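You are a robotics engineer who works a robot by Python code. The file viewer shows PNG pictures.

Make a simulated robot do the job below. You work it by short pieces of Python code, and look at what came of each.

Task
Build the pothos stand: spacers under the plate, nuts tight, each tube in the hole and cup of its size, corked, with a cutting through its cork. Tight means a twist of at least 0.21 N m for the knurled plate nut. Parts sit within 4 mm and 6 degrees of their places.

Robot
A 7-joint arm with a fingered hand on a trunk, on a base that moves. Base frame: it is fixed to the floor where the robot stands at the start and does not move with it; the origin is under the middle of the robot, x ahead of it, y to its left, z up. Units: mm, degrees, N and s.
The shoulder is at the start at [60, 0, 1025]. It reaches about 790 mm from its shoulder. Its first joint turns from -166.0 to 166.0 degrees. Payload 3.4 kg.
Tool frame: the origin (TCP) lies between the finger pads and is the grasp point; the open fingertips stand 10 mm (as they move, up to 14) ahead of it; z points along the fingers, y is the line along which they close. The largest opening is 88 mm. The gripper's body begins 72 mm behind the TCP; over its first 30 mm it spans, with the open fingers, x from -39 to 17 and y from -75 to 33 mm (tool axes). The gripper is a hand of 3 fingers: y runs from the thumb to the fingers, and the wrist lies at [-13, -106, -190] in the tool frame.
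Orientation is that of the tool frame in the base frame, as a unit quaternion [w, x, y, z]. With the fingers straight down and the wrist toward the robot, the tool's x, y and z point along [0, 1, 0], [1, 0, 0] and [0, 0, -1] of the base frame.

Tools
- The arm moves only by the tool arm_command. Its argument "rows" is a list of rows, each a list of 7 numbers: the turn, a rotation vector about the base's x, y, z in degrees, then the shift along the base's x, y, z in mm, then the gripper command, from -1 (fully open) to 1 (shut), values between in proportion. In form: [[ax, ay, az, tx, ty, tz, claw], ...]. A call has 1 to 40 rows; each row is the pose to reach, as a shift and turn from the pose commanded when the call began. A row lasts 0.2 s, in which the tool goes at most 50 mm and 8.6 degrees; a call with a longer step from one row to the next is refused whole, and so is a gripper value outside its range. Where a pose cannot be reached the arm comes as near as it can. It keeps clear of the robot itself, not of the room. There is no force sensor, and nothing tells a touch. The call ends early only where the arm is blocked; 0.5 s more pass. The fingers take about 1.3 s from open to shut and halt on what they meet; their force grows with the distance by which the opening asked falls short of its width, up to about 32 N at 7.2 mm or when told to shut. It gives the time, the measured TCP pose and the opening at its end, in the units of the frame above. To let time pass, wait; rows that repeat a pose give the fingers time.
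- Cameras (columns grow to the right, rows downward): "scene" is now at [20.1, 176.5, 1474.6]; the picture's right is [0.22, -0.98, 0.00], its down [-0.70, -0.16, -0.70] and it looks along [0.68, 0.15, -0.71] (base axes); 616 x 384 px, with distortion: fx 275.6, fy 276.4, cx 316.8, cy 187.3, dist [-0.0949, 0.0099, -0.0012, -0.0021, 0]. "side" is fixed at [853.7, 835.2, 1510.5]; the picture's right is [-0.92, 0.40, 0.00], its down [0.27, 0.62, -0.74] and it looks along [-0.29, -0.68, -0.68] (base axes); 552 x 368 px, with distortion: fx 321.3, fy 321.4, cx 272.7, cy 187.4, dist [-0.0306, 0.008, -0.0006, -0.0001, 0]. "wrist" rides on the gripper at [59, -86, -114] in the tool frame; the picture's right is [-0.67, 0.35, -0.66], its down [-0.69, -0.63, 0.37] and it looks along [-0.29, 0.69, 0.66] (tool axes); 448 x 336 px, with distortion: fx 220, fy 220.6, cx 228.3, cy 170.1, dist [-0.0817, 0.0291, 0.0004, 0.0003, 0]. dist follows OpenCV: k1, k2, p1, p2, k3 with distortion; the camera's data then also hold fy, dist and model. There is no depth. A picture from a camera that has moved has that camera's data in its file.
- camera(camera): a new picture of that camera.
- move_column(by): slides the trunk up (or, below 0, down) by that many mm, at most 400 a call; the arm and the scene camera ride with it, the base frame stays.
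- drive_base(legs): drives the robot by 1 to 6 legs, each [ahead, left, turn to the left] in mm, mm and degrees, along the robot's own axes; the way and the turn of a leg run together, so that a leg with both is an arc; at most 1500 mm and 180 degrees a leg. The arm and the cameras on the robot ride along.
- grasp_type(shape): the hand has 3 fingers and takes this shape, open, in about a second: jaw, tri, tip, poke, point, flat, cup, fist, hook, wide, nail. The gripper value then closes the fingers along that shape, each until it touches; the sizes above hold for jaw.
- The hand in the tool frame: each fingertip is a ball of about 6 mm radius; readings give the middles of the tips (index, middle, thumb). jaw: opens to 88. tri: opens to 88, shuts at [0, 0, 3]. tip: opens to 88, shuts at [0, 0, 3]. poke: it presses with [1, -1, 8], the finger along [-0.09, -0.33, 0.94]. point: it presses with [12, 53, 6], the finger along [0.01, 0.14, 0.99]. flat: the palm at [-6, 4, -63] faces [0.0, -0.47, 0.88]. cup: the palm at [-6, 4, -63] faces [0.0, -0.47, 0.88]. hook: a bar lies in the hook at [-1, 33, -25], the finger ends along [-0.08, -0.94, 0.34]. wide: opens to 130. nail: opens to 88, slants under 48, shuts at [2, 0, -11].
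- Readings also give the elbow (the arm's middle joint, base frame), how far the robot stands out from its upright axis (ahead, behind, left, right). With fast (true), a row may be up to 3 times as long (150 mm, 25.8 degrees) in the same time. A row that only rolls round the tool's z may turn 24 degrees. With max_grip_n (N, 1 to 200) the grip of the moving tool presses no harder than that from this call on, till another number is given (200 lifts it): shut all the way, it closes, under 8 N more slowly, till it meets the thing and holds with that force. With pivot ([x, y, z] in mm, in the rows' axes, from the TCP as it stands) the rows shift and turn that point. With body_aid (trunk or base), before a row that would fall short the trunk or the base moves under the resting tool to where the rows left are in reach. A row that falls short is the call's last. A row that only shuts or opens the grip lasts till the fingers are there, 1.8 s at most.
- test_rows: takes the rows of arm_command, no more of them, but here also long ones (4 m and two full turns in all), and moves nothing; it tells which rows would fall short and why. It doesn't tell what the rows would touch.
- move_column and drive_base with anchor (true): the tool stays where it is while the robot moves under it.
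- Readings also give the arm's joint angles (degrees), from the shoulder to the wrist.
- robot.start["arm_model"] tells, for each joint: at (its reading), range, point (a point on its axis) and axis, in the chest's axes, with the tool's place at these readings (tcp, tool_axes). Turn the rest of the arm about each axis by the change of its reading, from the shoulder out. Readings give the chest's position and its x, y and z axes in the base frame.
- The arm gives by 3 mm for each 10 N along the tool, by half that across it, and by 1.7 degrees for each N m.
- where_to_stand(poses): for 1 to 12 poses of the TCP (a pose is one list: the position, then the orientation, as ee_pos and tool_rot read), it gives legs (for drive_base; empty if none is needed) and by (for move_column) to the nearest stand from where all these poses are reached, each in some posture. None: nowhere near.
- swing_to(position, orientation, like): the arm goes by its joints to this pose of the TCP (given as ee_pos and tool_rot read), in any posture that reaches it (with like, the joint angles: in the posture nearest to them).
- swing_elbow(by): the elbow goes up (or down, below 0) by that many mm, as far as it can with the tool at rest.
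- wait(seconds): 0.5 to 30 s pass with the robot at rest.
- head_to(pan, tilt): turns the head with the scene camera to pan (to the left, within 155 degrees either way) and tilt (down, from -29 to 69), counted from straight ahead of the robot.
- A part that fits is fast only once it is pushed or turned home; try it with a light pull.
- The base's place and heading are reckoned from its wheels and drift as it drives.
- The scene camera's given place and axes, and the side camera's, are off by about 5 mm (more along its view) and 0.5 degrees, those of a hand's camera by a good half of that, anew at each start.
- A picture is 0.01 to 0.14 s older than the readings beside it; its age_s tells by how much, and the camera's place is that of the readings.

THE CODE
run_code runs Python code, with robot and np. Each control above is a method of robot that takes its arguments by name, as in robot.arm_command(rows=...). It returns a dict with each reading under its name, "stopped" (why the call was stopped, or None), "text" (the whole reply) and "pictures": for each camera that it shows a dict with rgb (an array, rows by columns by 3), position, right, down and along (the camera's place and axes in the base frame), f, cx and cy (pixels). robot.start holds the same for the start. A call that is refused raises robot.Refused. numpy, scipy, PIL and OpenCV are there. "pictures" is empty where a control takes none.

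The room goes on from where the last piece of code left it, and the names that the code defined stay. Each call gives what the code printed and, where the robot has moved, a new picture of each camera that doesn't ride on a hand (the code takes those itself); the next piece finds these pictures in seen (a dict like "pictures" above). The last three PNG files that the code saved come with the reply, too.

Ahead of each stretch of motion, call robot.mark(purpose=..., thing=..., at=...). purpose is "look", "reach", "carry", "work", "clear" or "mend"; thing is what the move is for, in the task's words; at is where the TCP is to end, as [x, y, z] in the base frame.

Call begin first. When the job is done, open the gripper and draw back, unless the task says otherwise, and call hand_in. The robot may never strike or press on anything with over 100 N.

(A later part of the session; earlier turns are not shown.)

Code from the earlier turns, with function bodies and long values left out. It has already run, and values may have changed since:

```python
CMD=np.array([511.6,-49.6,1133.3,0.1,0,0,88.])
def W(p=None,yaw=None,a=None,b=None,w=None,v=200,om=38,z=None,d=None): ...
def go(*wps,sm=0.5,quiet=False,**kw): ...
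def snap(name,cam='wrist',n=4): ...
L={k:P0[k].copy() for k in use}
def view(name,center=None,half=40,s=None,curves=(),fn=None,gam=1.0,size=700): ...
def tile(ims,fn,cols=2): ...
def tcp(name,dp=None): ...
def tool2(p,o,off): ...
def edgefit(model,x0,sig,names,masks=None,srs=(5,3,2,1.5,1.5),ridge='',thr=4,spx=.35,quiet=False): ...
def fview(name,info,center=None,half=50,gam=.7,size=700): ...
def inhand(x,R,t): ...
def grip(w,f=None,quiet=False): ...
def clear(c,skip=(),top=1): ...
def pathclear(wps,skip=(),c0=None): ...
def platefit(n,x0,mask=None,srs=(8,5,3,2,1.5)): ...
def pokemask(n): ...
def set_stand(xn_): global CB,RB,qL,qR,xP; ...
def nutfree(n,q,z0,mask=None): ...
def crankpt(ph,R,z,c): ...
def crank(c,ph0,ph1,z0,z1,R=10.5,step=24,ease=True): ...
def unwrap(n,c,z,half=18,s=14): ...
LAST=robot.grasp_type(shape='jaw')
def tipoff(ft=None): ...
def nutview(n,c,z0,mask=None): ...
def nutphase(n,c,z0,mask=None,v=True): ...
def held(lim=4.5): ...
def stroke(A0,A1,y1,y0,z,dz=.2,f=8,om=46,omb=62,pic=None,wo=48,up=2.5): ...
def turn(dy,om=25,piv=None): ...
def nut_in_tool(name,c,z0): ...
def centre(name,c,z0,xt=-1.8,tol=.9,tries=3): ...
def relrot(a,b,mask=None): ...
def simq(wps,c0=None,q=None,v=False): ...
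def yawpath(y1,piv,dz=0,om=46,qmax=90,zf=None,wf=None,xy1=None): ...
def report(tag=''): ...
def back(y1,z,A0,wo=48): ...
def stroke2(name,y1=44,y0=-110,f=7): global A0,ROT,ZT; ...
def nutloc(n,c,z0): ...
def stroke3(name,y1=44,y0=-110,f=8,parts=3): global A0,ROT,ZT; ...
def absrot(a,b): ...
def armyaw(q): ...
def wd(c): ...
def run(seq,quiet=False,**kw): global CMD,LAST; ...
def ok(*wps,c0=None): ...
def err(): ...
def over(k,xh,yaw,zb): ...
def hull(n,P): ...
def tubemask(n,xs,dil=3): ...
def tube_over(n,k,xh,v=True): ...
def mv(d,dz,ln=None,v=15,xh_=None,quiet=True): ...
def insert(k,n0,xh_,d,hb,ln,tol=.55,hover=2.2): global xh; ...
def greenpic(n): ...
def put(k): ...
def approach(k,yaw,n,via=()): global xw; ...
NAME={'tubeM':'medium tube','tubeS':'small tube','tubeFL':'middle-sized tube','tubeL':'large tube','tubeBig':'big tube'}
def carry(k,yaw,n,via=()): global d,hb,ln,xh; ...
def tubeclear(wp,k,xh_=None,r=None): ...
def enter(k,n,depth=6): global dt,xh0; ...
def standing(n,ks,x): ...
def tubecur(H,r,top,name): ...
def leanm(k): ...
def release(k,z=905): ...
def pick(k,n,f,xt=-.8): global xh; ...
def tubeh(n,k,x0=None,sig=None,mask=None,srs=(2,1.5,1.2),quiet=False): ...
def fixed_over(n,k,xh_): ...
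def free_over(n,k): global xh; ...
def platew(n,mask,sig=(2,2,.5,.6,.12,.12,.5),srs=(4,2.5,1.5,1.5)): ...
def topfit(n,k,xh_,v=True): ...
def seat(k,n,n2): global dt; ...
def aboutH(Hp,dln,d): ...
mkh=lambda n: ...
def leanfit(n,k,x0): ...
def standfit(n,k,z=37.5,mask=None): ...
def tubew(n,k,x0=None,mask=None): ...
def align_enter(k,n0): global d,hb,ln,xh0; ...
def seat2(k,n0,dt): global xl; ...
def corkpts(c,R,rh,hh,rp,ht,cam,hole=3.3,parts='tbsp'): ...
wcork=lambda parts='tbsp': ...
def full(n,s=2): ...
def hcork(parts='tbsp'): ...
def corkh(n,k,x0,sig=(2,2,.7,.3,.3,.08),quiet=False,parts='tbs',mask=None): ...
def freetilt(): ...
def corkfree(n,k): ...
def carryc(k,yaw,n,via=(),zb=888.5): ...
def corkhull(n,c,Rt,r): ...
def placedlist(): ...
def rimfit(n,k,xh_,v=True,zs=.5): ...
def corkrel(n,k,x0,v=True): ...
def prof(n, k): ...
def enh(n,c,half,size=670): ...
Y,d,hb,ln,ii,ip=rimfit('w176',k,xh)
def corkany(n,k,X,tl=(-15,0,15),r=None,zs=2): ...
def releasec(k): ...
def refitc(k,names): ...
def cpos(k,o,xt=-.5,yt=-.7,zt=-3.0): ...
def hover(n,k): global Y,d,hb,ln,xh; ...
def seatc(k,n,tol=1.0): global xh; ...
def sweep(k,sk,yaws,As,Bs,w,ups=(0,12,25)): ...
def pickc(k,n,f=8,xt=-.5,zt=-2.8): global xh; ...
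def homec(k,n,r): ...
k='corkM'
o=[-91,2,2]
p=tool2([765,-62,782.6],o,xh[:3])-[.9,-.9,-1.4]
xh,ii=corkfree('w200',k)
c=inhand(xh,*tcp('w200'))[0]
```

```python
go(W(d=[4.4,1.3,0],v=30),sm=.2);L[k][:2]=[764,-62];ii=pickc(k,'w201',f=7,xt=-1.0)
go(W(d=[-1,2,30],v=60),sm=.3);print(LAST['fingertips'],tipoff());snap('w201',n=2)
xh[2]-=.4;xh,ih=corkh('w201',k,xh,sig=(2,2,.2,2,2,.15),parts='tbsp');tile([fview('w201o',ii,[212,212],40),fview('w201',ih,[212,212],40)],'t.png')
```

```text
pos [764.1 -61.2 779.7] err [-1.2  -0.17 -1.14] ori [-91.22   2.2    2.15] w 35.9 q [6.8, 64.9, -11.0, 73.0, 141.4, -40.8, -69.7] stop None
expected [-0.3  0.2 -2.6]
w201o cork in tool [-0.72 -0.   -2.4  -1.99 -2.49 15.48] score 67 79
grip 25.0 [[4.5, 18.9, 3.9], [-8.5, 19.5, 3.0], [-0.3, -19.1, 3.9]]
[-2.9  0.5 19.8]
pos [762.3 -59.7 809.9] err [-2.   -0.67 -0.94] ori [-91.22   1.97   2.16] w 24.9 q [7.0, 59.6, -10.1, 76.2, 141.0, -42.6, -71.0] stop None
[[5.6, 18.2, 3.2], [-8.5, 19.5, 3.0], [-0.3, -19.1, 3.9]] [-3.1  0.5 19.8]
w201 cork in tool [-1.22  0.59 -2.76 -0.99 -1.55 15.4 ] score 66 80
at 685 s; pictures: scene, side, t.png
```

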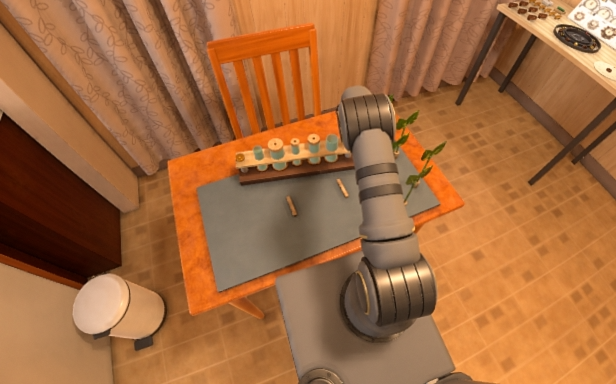

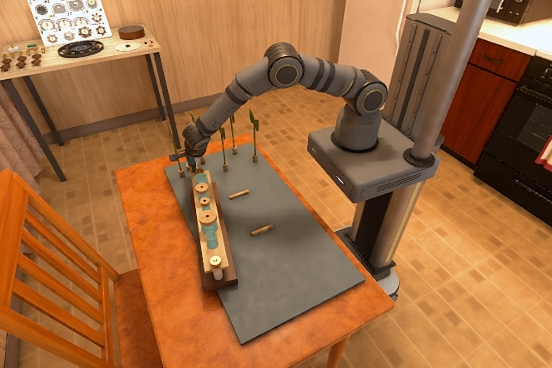

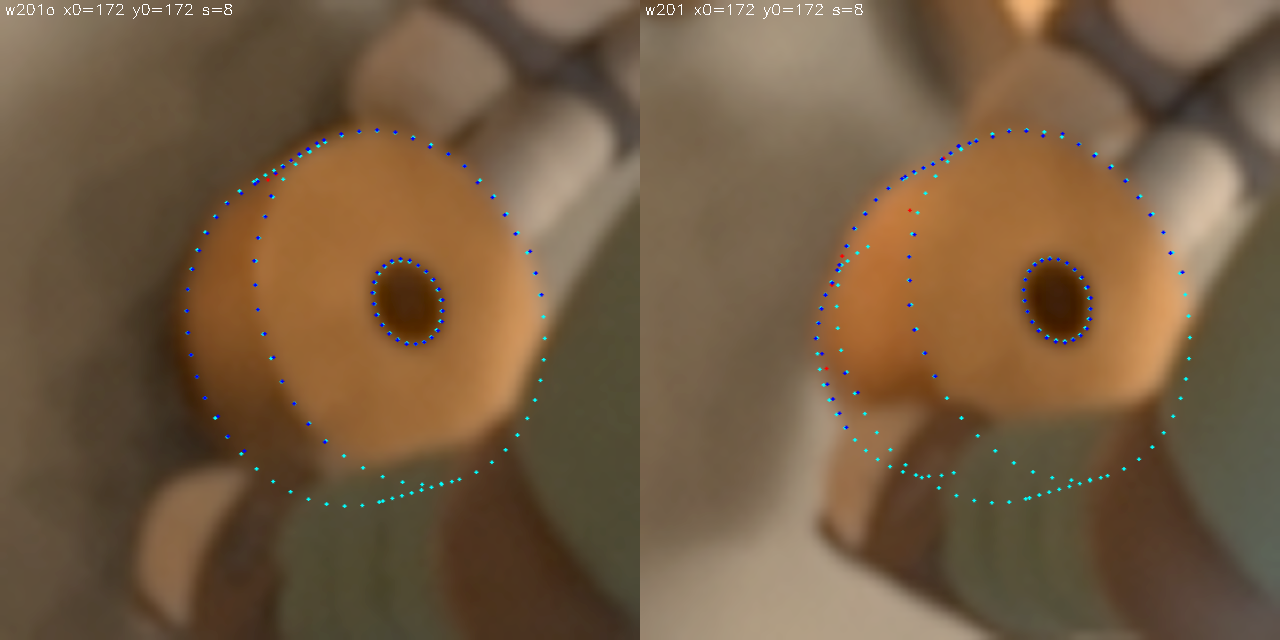

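```python
carryc(k,-22,'w202',via=[W([761,-42,905],v=150),W([765,40,930],yaw=-72,v=180),W([785,240,930],yaw=-35,v=200)],zb=887.5);hover('w202',k)
for n in['w180','w175b','w170']:standfit(n,'tubeM',36.6)
```

```text
((11.8, 'tubeMin', 5), array([794., 310., 907., -22.,   1.,   2.,   0.])) (array([-18.,  40.,   6.,  91., 124., -33., -92.]), 21, np.float64(0.0)) (8.8, 'corkBigin', array([791., 290., 922.]))
pos [792.2 309.8 905.4] err [-1.44 -0.24 -1.58] ori [-22.25   1.08   1.69] w 22.9 q [-17.2, 39.9, 7.6, 91.0, 123.1, -33.8, -90.9] stop None
[[4.6, 17.5, 3.9], [-9.0, 18.5, 2.2], [-0.3, -19.1, 3.9]] [-3.5 -0.  19.3]
w202 cork in tool [-1.03  0.24 -2.75 -1.28 -3.67 15.38] score 70 79
w202 hole [792.6 308.1 846.3] glare 0.8 95 rim-hole [-0.1  0.2 36.6] sc [52, 52, 32, 33, 31] | plug-rim [-0.2  -0.74] h 4.6 lean [0.5 1.9] cam dir [-0.56  0.83]
w180 tubeM top-hole [ 0.1  0.7 36.5] score 119 hole [793.1 309.2 845.8]
w175b tubeM top-hole [ 0.2  0.6 36.4] score 120 hole [793.  308.2 846.3]
w170 tubeM top-hole [ 0.2  0.6 36.4] score 115 hole [793.4 307.7 846. ]
at 688 s; pictures: scene, side, t.png
```

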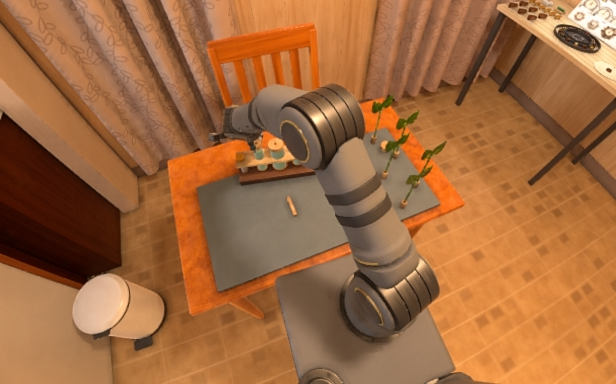

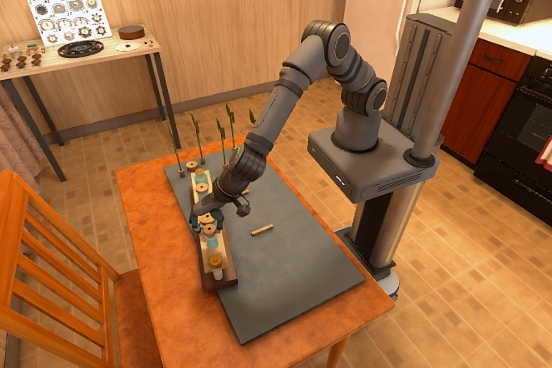

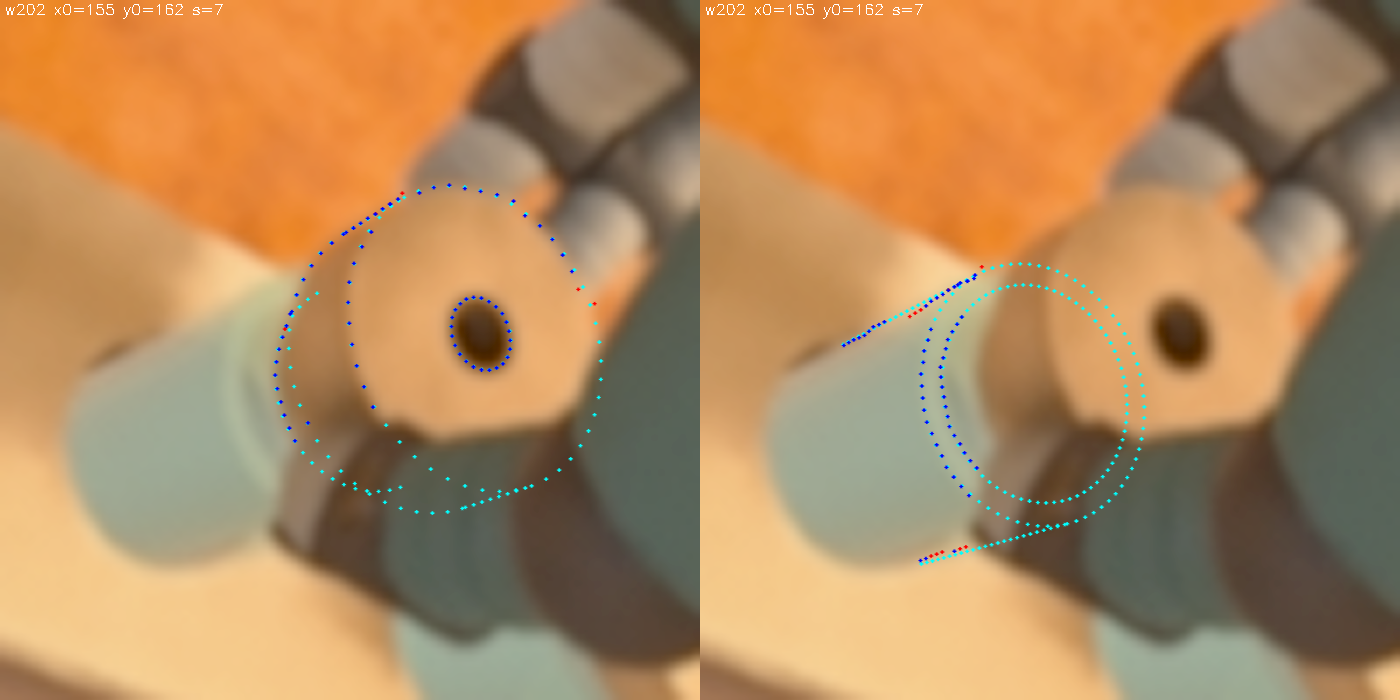

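```python
r=seatc(k,'w203')
if r:homec(k,'w204',r)
```

```text
pos [793.2 310.3 903.3] err [-0.51  0.01 -1.27] ori [-22.25   0.98   2.86] w 22.9 q [-17.0, 39.9, 7.3, 91.6, 122.5, -32.2, -89.8] stop None
w203_0 cork in tool [-1.05  0.22 -2.72 -1.14 -3.7  15.34] score 71 78
w203_0 hole [792.7 309.7 846.3] glare 0.8 95 rim-hole [-0.1  0.1 36.6] sc [44, 44, 25, 32, 25] | plug-rim [ 0.74 -0.69] h 2.1 lean [0.2 0.8] cam dir [-0.57  0.82]
pos [795.3 309.6 901.4] err [ 2.26 -1.13 -3.19] ori [-22.23   1.48   3.34] w 22.9 q [-16.3, 39.8, 7.8, 91.8, 123.2, -31.9, -90.5] stop None
w203_1 cork in tool [-1.08  0.25 -2.69 -1.06 -3.76 15.36] score 69 78
w203_1 hole [794.2 309.1 846.1] glare 0.7 95 rim-hole [-0.   0.4 36.5] sc [44, 44, 25, 30, 25] | plug-rim [ 0.21 -1.06] h 1.4 lean [0.6 0.2] cam dir [-0.58  0.81]
pos [793.  310.4 904.5] err [ 0.14 -1.23 -0.09] ori [-22.23   1.48   3.34] w 22.9 q [-16.5, 39.6, 7.9, 91.9, 123.1, -32.0, -90.3] stop None
w203_2 cork in tool [-1.13  0.18 -2.69 -0.37 -3.41 15.46] score 66 77
w203_2 hole [793.9 308.3 846.1] glare 1.0 91 rim-hole [-0.   0.1 36.5] sc [31, 31, 31, 30, 15] | plug-rim [-1.53  0.9 ] h 3.2 lean [ 1.1 -0.4] cam dir [-0.58  0.81]
at 691 s; pictures: scene, side, t.png
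```

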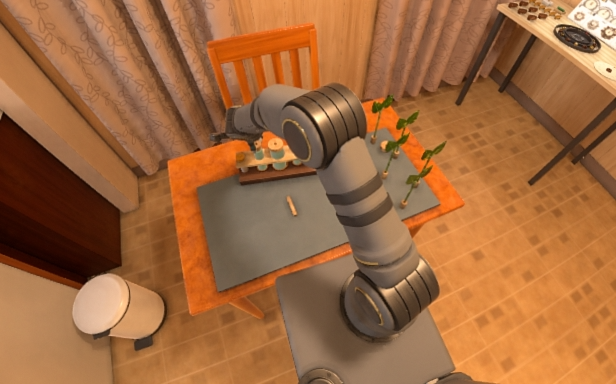

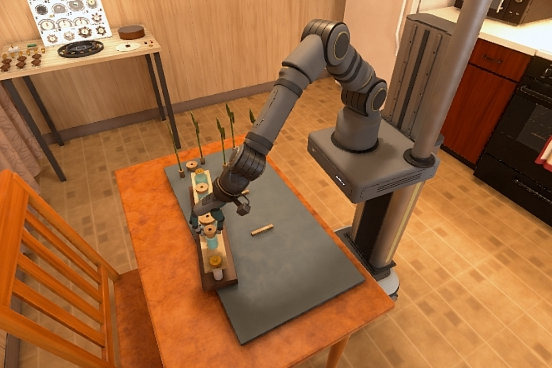

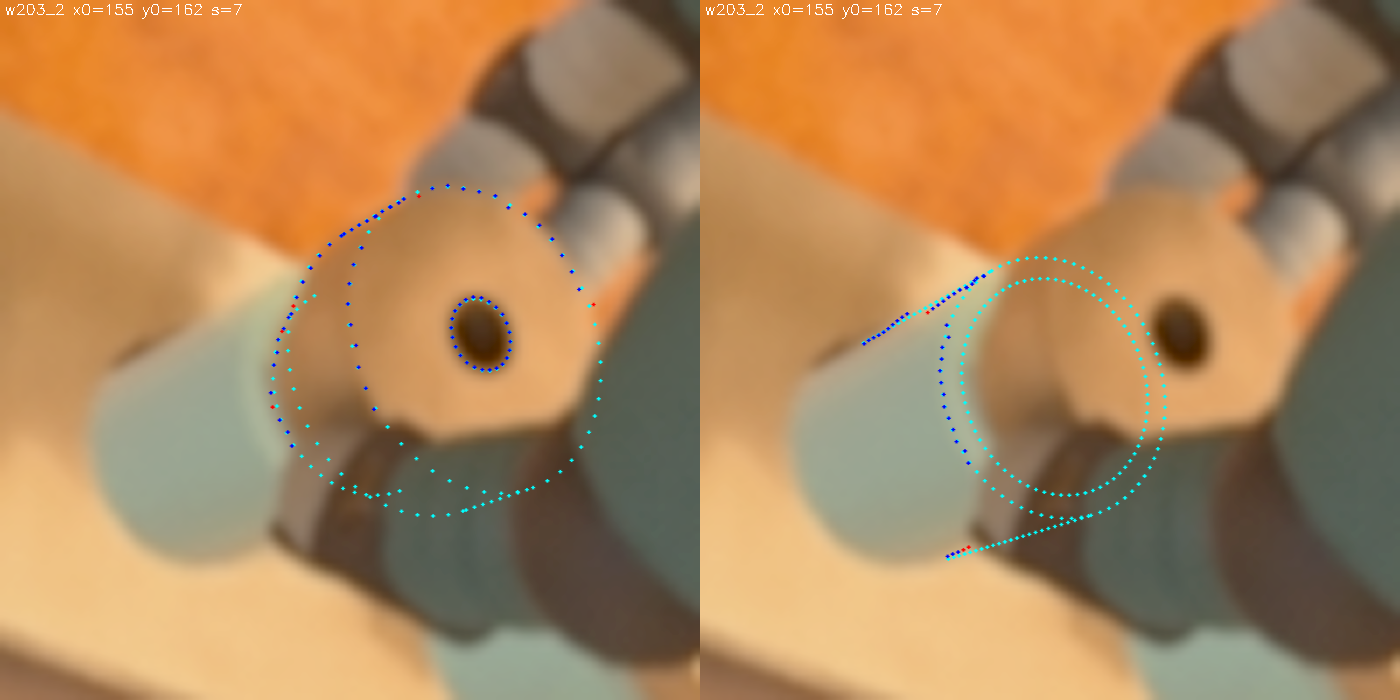

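```python
robot.mark(purpose='work',thing=NAME[k],at=[float(CMD[0]),float(CMD[1]),890.])
go(mv([-.6,.73],-.8,None,v=8),W(d=[.0,0,-6.5],v=14),sm=.2);print(LAST['fingertips']);snap('w203_in',n=2);r=corkrel('w203_in',k,xh);tile([fview('w203_in',r[2],[205,212],50)],'t.png')
homec(k,'w204',r)
```

```text
pos [793.8 309.8 895.3] err [ 0.34 -1.1  -1.99] ori [-22.23   1.45   3.18] w 22.9 q [-16.8, 40.8, 7.3, 91.6, 122.2, -31.2, -89.2] stop None
[[4.6, 17.5, 3.9], [-9.0, 18.5, 2.2], [-0.3, -19.1, 3.9]]
w203_in cork top-hole [ 0.5  0.1 50.9] hole [793.4 307.8 846.4] in tool [-1.3  0.6 -2.3 -0.8 -5.1] lean [1.3 1.5] err [ 0.3 -1.1 -2. ]
pos [793.6 310.9 890.6] err [0.14 0.   0.62] ori [-22.07   1.41   3.44] w 22.9 q [-17.1, 41.5, 7.0, 91.5, 121.5, -30.8, -88.2] stop None
open 41.5
w204 score 66 [-1.6  0.4 -4.9 -2.6 -3.4 15.3] top [794.  308.5 893.4] lean [-0.9  0.6]
at 694 s; pictures: scene, side, t.png, t2.png
```

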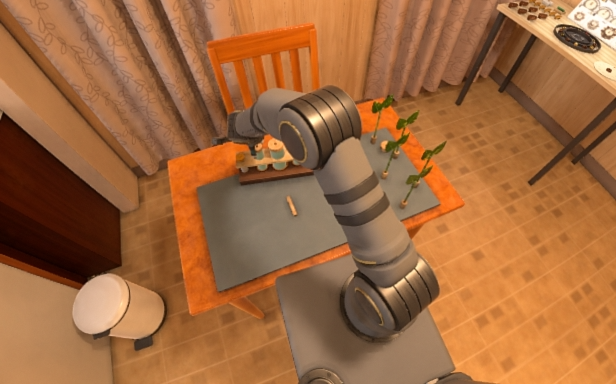

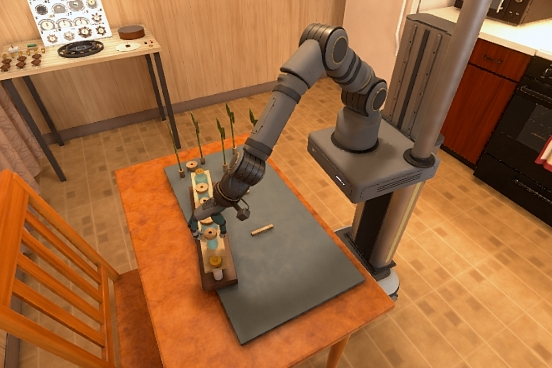

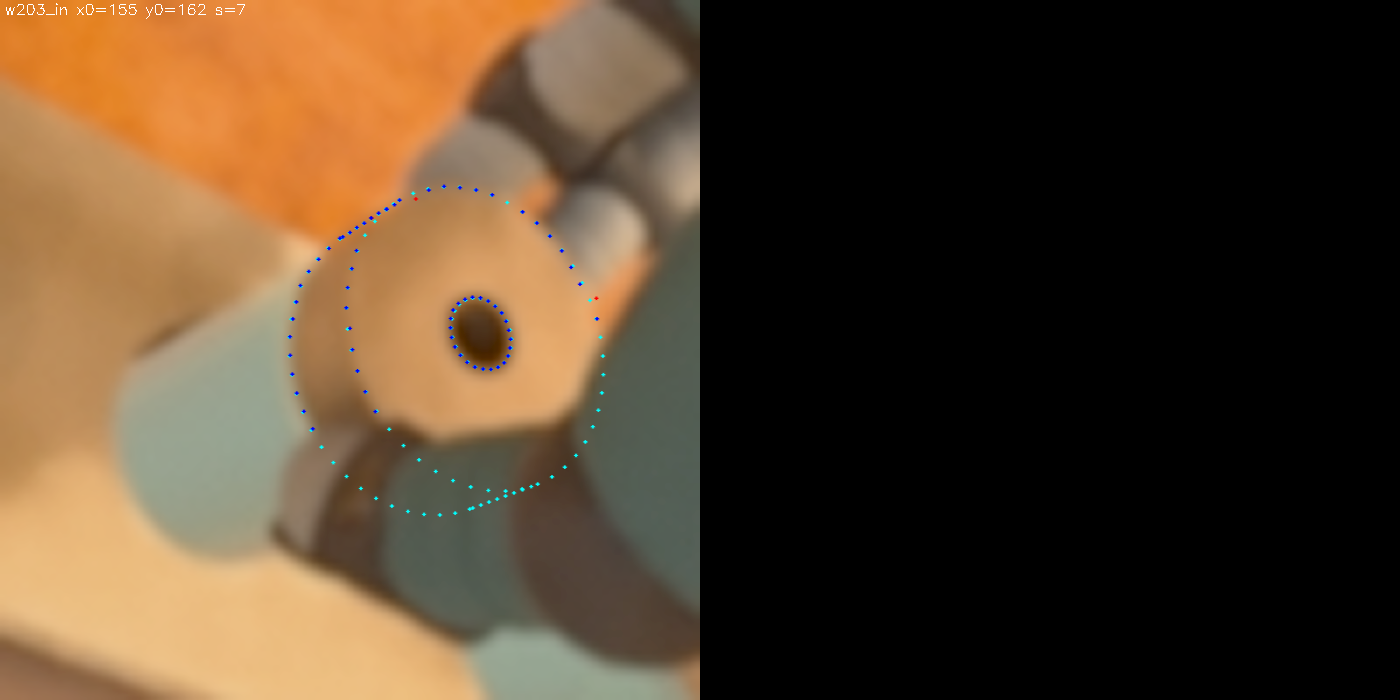

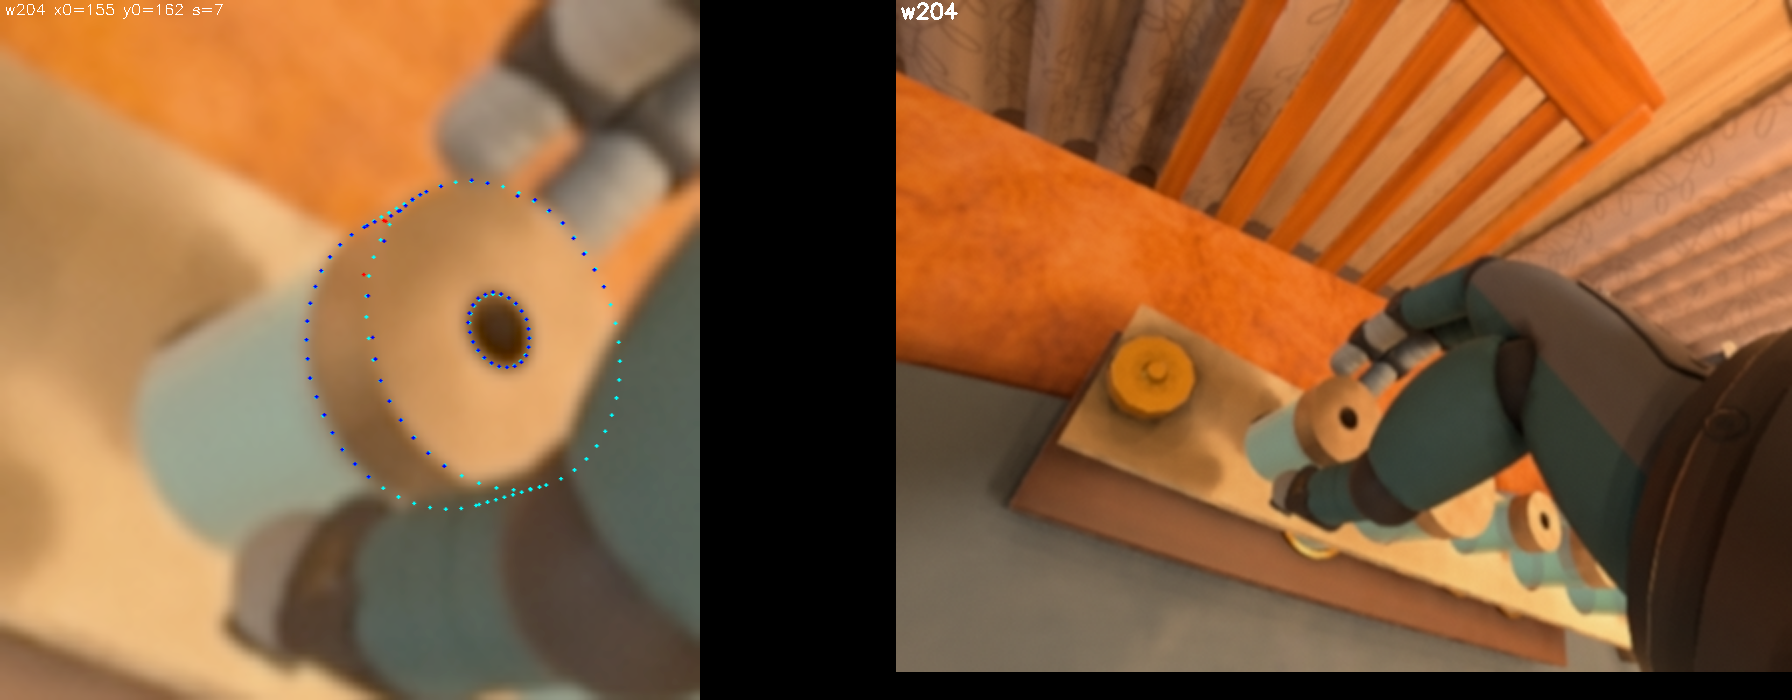

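```python
k='corkL'
for n in('w201','w200','w199'):
    x,ii=edgefit(wcork('tb'),[*L[k],20.5,11,16,21,3.7],[3,3,.2,.1,.2,.01,.01,.2],[n],srs=(3,2,1.5))
for o in([-80,-4,-4],[-82,-4,-3],[-78,-4,-5],[-80,-3,-4]):
    p=tool2(L[k]-[0,0,5.6],o,[-.8,-.5,3]);print(o,[clear(np.r_[p+dd,o,52],(k,),top=2) for dd in([0,0,0],[0,4,25],[0,30,60],[0,60,100],[0,90,130])])
o=[-80,-4,-4];pL=tool2(L[k]-[0,0,5.6],o,[-.8,-.5,3])-[0,-1,-1.5]
for dx in(-8,-4,0,4):
  for dy,dz in((70,125),(60,100),(40,70)):
    wp=[W(z=918,v=80),W([765,120,930],-60,-2,-2,w=52,v=190),W([758+dx,-10,918],*o,v=170),W(pL+[dx,dy,dz],*o,v=150),W(pL+[0,2,21],v=130)]
    print(dx,dy,dz,pathclear(wp[1:],skip=(k,),c0=np.r_[CMD[:2],918,CMD[3:]]))
print(simq(wp),ok(*wp,W(pL)))
```

```text
fit [ 759.09 -126.15  782.03   20.54   11.     16.     21.      3.71] sd [0.13 0.23 0.2  0.07 0.17 0.01 0.01 0.15] {'w201': (79, 0.25)}
fit [ 759.64 -126.71  782.03   20.55   10.86   16.     21.      3.74] sd [0.14 0.27 0.19 0.08 0.17 0.01 0.01 0.19] {'w200': (64, 0.3)}
fit [ 760.27 -127.09  782.01   20.53   10.95   16.     21.      3.58] sd [0.13 0.21 0.2  0.08 0.18 0.01 0.01 0.15] {'w199': (72, 0.11)}
[-80, -4, -4] [[(13.1, 'c5l', 12), (14.0, 'c4l', 12)], [(13.1, 'c5l', 12), (15.3, 'c4l', 13)], [(10.7, 'c5l', 11), (13.0, 'c5s', 11)], [(8.5, 'c5l', 11), (13.0, 'c5s', 0)], [(8.5, 'c5l', 0), (26.4, 'c5s', 1)]]
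[-82, -4, -3] [[(13.1, 'c5l', 12), (14.2, 'c4l', 12)], [(13.0, 'c5l', 12), (15.3, 'c4l', 10)], [(12.5, 'c5l', 11), (14.7, 'c5s', 11)], [(10.2, 'c5l', 11), (14.9, 'c5s', 0)], [(10.4, 'c5l', 0), (27.4, 'c5s', 1)]]
[-78, -4, -5] [[(13.2, 'c5l', 12), (14.0, 'c4l', 12)], [(13.1, 'c5l', 12), (15.3, 'c4l', 13)], [(9.0, 'c5l', 11), (11.2, 'c5s', 11)], [(6.7, 'c5l', 11), (11.1, 'c5s', 0)], [(6.6, 'c5l', 0), (25.6, 'c5s', 1)]]
[-80, -3, -4] [[(12.4, 'c4l', 12), (12.7, 'c5l', 16)], [(12.7, 'c5l', 12), (14.0, 'c4l', 13)], [(10.6, 'c5l', 11), (13.0, 'c5s', 11)], [(8.3, 'c5l', 11), (12.8, 'c5s', 0)], [(8.3, 'c5l', 0), (26.0, 'c5s', 1)]]
-8 70 125 ((13.0, 'c5l', 12), array([ 760., -122.,  802.,  -80.,   -4.,   -4.,   52.]))
-8 60 100 ((13.0, 'c5l', 12), array([ 760., -122.,  802.,  -80.,   -4.,   -4.,   52.]))
-8 40 70 ((13.0, 'c5l', 12), array([ 760., -122.,  802.,  -80.,   -4.,   -4.,   52.]))
-4 70 125 ((11.7, 'c5l', 11), array([757., -64., 888., -80.,  -4.,  -4.,  52.]))
-4 60 100 ((11.8, 'c5l', 11), array([756., -51., 888., -80.,  -4.,  -4.,  52.]))
-4 40 70 ((12.2, 'c5l', 11), array([755., -45., 886., -80.,  -4.,  -4.,  52.]))
0 70 125 ((8.5, 'c5l', 11), array([760., -58., 894., -80.,  -4.,  -4.,  52.]))
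0 60 100 ((8.0, 'c5l', 11), array([759., -51., 888., -80.,  -4.,  -4.,  52.]))
0 40 70 ((8.2, 'c5l', 11), array([759., -45., 886., -80.,  -4.,  -4.,  52.]))
4 70 125 ((5.1, 'c5l', 11), array([763., -58., 894., -80.,  -4.,  -4.,  52.]))
4 60 100 ((4.2, 'c5l', 11), array([763., -51., 888., -80.,  -4.,  -4.,  52.]))
4 40 70 ((4.2, 'c5l', 11), array([763., -45., 886., -80.,  -4.,  -4.,  52.]))
(array([ 12.,  64., -11.,  72., 131., -39., -80.]), 19, np.float64(0.0)) True
at 694 s; pictures: scene, side
```

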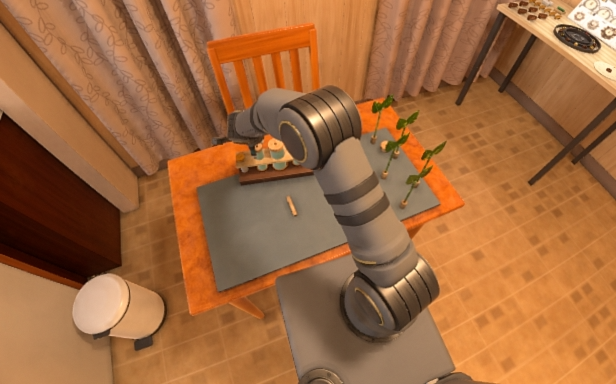

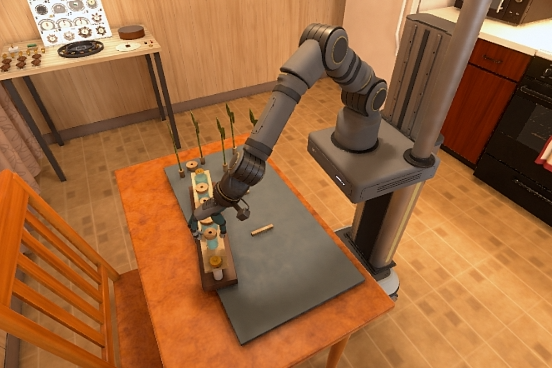

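```python
L[k][:2]=[759.4,-126.2];o=[-81,-4,-3.5];pL=tool2(L[k]-[0,0,5.6],o,[-.8,-.5,3])-[0,-1,-1.5]
wp=[W(z=918,v=80),W([765,120,930],-60,-2,-2,w=52,v=190),W([751,-10,918],*o,v=170),W(pL+[-7,55,95],*o,v=150),W(pL+[0,2,21],v=130)]
cl=pathclear(wp[1:],skip=(k,),c0=np.r_[CMD[:2],918,CMD[3:]]);print(cl)
if cl[0][0]>9 and ok(*wp):
    robot.mark(purpose='reach',thing=NAME[k],at=pL.tolist());go(*wp,sm=.4);snap('w205',n=2);xh,ii=corkfree('w205',k);c=inhand(xh,*tcp('w205'))[0];print(c)
    if np.hypot(*(c-L[k])[:2])<4:
        L[k][:2]=c[:2];p=tool2(L[k]-[0,0,5.6],o,[-.8,-.5,3])-(.5*err()+.5*np.array([0,-1,-1.5]));go(W(p,v=50),sm=.3)
        ii=pickc(k,'w206',f=8,xt=-.8);go(W(d=[-1,6,28],v=60),sm=.3);print(LAST['fingertips'],tipoff());snap('w206',n=2)
        xh[2]-=.3;xh,ih=corkh('w206',k,xh,sig=(2,2,.2,2,2,.15),parts='tbsp');tile([fview('w206o',ii,[212,212],44),fview('w206',ih,[212,212],44),full('w205'),full('w206')],'t.png')
```

```text
((12.5, 'c5l', 12), array([ 760., -123.,  802.,  -81.,   -4.,   -4.,   52.]))
pos [ 759.4 -122.3  800.9] err [-1.02  1.04 -0.97] ori [-81.04  -3.98  -3.53] w 54.6 q [11.6, 64.3, -11.4, 71.8, 132.0, -39.0, -78.7] stop None
expected [ 0.5  2.6 19.2]
w205 cork in tool [ 0.17  4.3  19.31  4.33  3.43 20.5 ] score 77 85
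[ 759.32 -127.97  782.04]
pos [ 760.5 -129.1  778.6] err [-0.35 -0.98 -2.01] ori [-81.04  -3.98  -3.53] w 54.6 q [12.7, 68.4, -11.2, 68.3, 131.4, -38.3, -78.1] stop None
expected [-1.2 -1.3 -2.5]
w206o cork in tool [-1.11 -1.28 -2.18  4.14  3.47 20.47] score 66 77
grip 31.9 [[5.3, 18.9, 4.2], [-10.3, 18.8, 3.5], [0.6, -27.2, 1.4]]
[-2.4 -3.6 23.8]
pos [ 760.5 -123.4  805.7] err [ 0.65 -1.28 -2.91] ori [-81.15  -3.98  -3.53] w 31.1 q [12.4, 63.1, -10.4, 72.3, 131.1, -39.6, -78.9] stop None
[[5.3, 18.9, 4.2], [-9.4, 18.9, 2.7], [0.6, -27.2, 1.4]] [-2.1 -3.6 23.7]
w206 cork in tool [-0.68 -3.41 -2.46  3.88  2.6  20.43] score 69 82
at 703 s; pictures: scene, side, t.png
```

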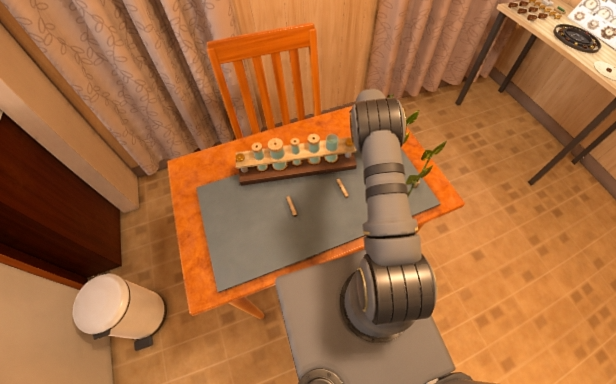

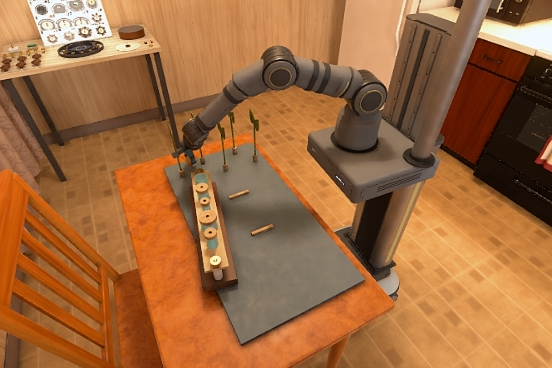

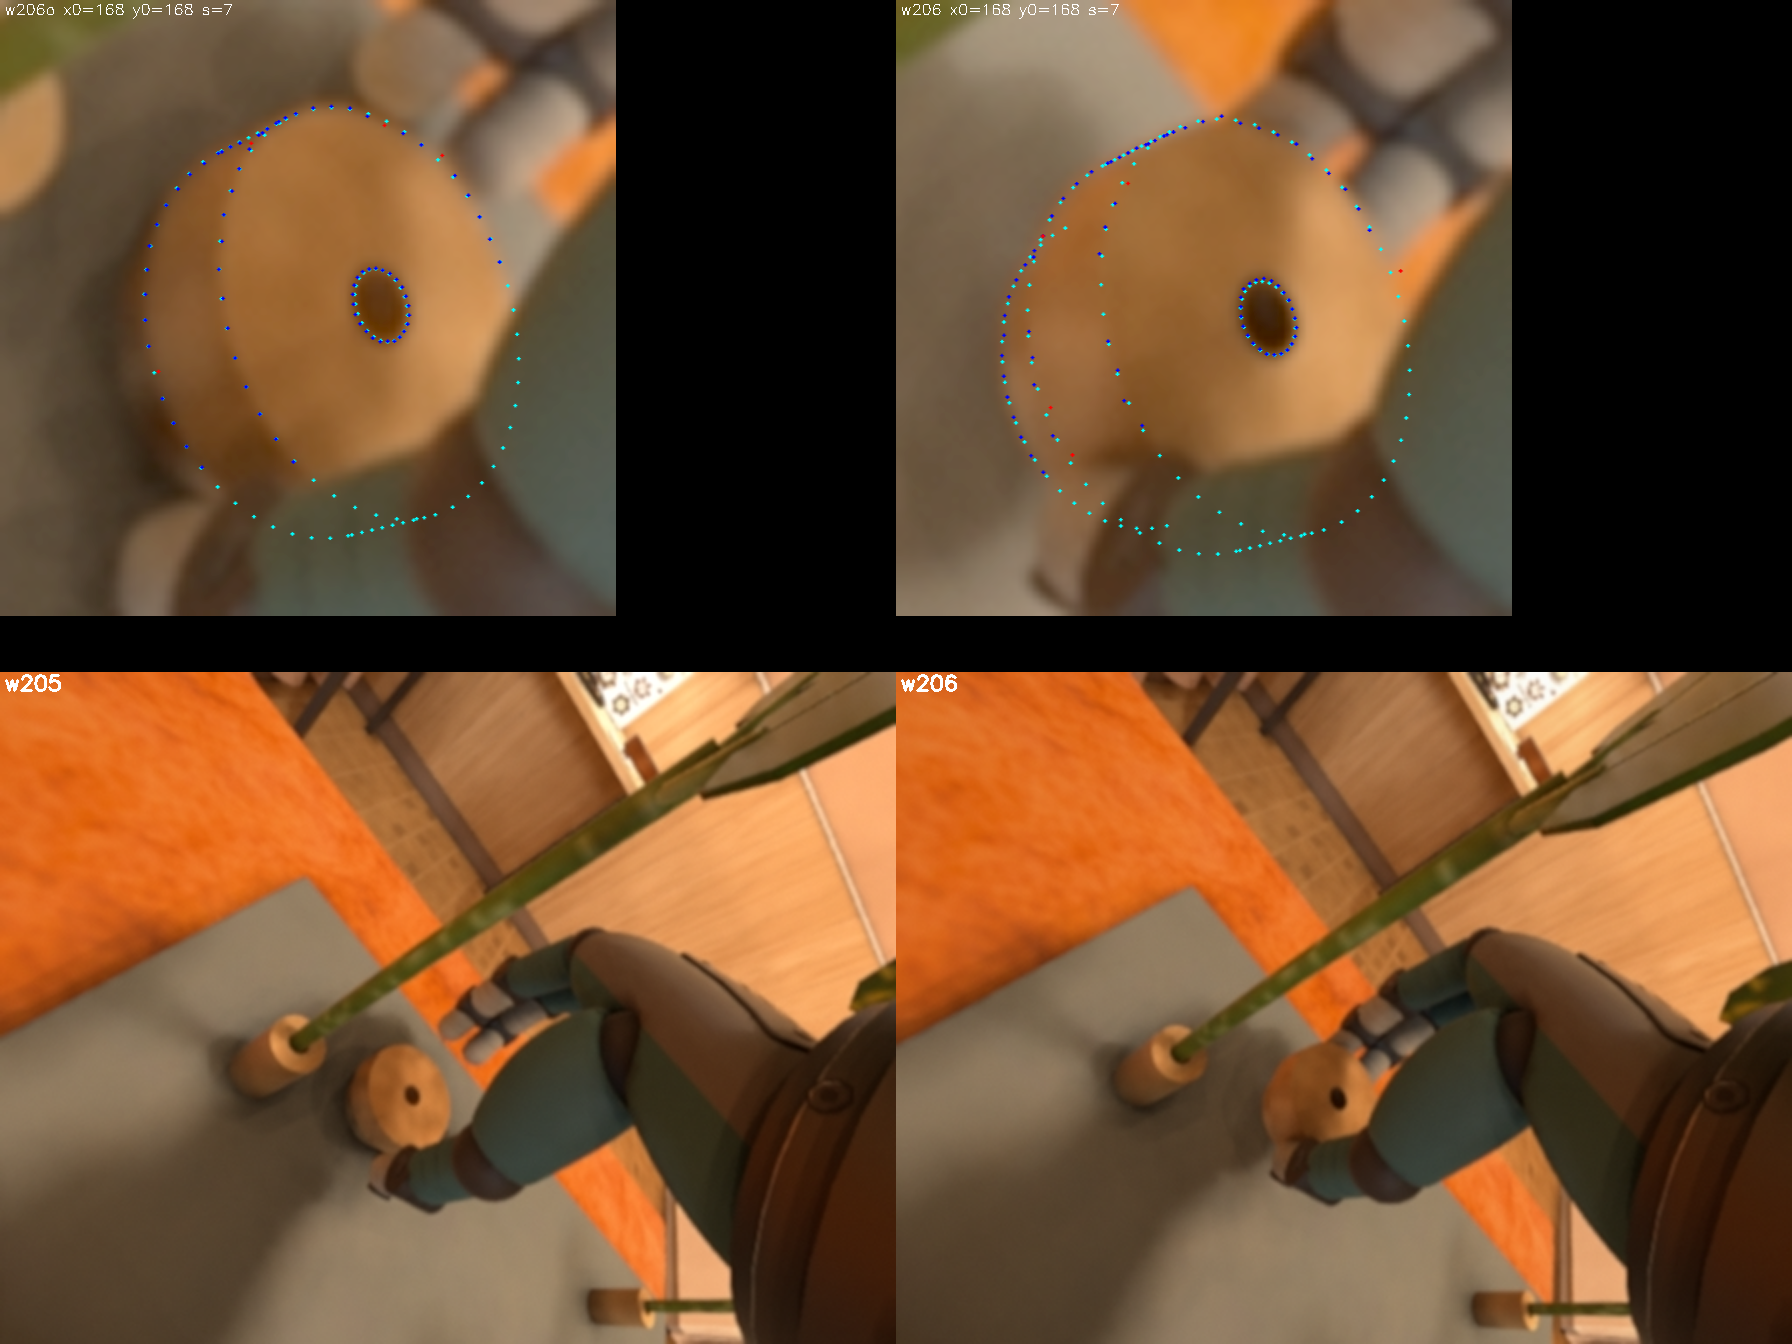

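```python
carryc(k,-42,'w207',via=[W(pL+[-7,55,95],v=150),W([751,-15,918],yaw=-78,v=150)],zb=887);hover('w207',k)
for n in['w167','w166']:standfit(n,'tubeL',36.6)
```

```text
((12.0, 'tubeLin', 6), array([765.,  77., 907., -42.,  -4.,  -3.,   0.])) (array([ -6.,  31.,  -7., 107., 113., -26., -81.]), 22, np.float64(0.0)) (14.1, 'tubeLin', array([759.,  38., 919.]))
pos [764.7  77.  904.4] err [-0.19  0.17 -2.55] ori [-42.22  -3.72  -2.65] w 31.0 q [-7.9, 32.2, -9.7, 106.8, 114.7, -25.4, -81.1] stop None
[[5.3, 18.9, 4.2], [-8.4, 17.4, 3.1], [0.0, -27.7, 2.2]] [ 0.9 -4.2 23.5]
w207 cork in tool [-0.61 -3.25 -2.41  3.61  2.03 20.31] score 76 86
w207 hole [762.9  79.  846.1] glare 0.2 37 rim-hole [-0.   0.7 36.7] sc [76, 76, 48, 52, 48] | plug-rim [-1.22 -1.32] h 3.6 lean [0.3 0.5] cam dir [-0.22  0.97]
w167 tubeL top-hole [-0.2  0.3 36. ] score 71 hole [762.6  79.  845.9]
w166 tubeL top-hole [-0.1  0.3 36. ] score 69 hole [762.5  78.9 846. ]
at 706 s; pictures: scene, side, t.png
```

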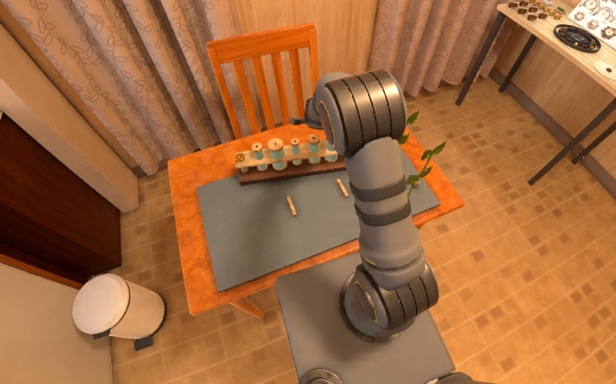

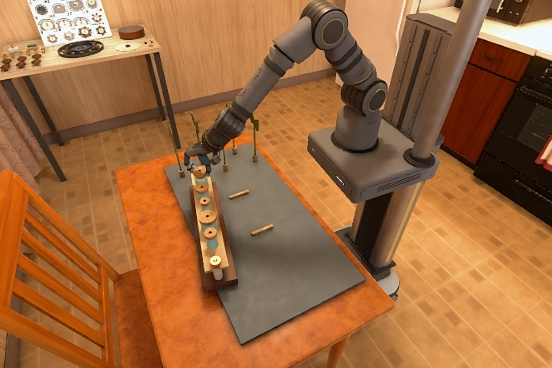

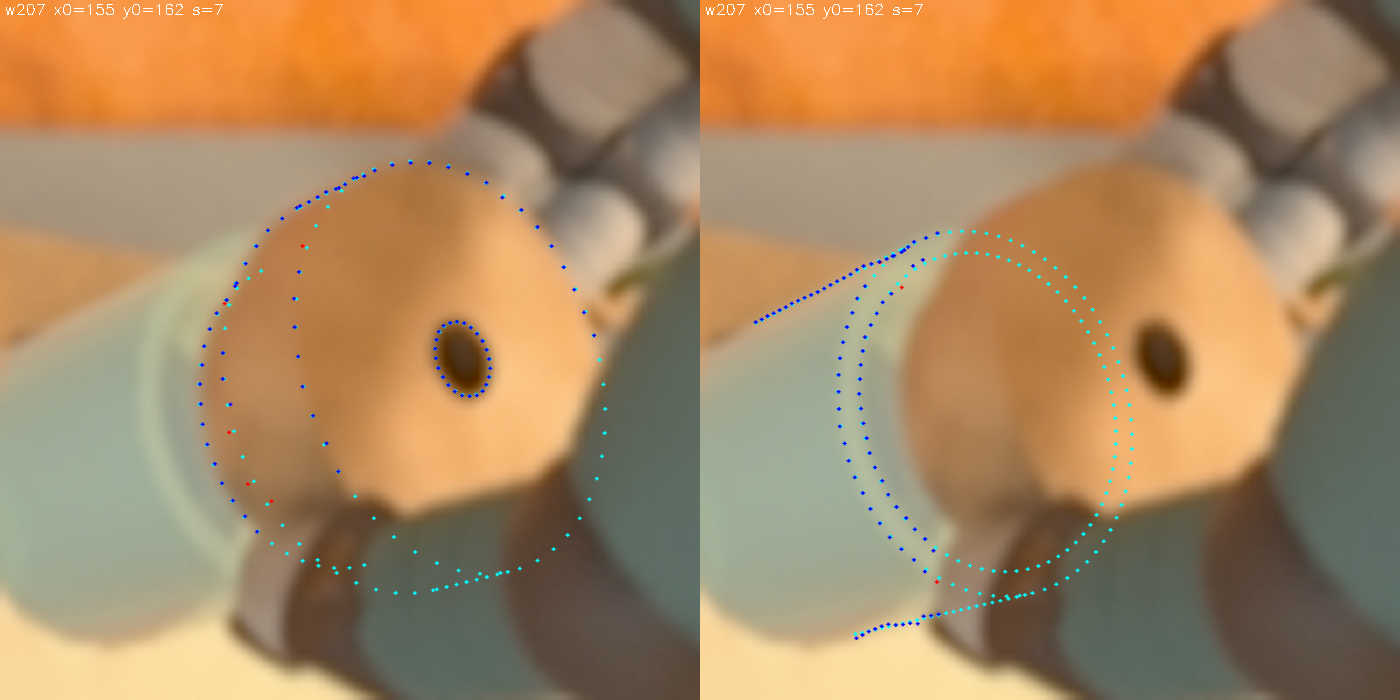

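```python
d0=d.copy();m=d0*.85
go(mv(m,-(hb-2.0),None),sm=.2);snap('w208',n=3);hover('w208',k);dm=.35*(d0-m)+.65*d;print('mean',dm)
if np.hypot(*dm)<1.4:
    robot.mark(purpose='work',thing=NAME[k],at=[float(CMD[0]),float(CMD[1]),891.])
    go(mv(dm,-.6,None,v=8),W(d=[0,0,-(hb+4.2)],v=14),sm=.2);snap('w208_in',n=2);r=corkrel('w208_in',k,xh);homec(k,'w209',r)
```

```text
pos [765.2  77.3 904. ] err [-0.72 -0.65 -1.39] ori [-42.22  -3.72  -2.65] w 31.0 q [-7.8, 32.6, -9.6, 106.3, 114.8, -25.4, -81.0] stop None
w208 cork in tool [-0.64 -3.23 -2.37  3.6   1.9  20.31] score 75 86
w208 hole [761.7  79.1 846.1] glare 0.2 38 rim-hole [ 0.2  0.7 36.7] sc [61, 61, 38, 44, 37] | plug-rim [ 0.28 -0.95] h 2.3 lean [0.4 0.6] cam dir [-0.21  0.98]
mean [ 0.12 -0.69]
pos [765.5  78.2 895.6] err [-0.31 -0.44 -2.64] ori [-42.33  -3.72  -2.65] w 31.2 q [-8.5, 33.7, -10.2, 106.3, 113.5, -24.8, -79.1] stop None
w208_in cork top-hole [ 0.9  0.2 51.3] hole [762.4  79.1 846.1] in tool [-0.6 -3.  -1.8  2.9  2.8] lean [-0.7  0.4] err [-0.3 -0.4 -2.6]
pos [765.3  78.4 891.3] err [-0.51 -0.24  0.87] ori [-42.23  -3.66  -2.5 ] w 31.1 q [-8.9, 34.8, -10.7, 106.0, 112.5, -24.3, -77.5] stop None
open 56.0
w209 score 69 [-0.1 -3.4 -6.2  3.1  2.3 20.3] top [763.3  80.9 894.2] lean [-0.3  0.7]
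at 710 s; pictures: scene, side, t.png, t2.png
```

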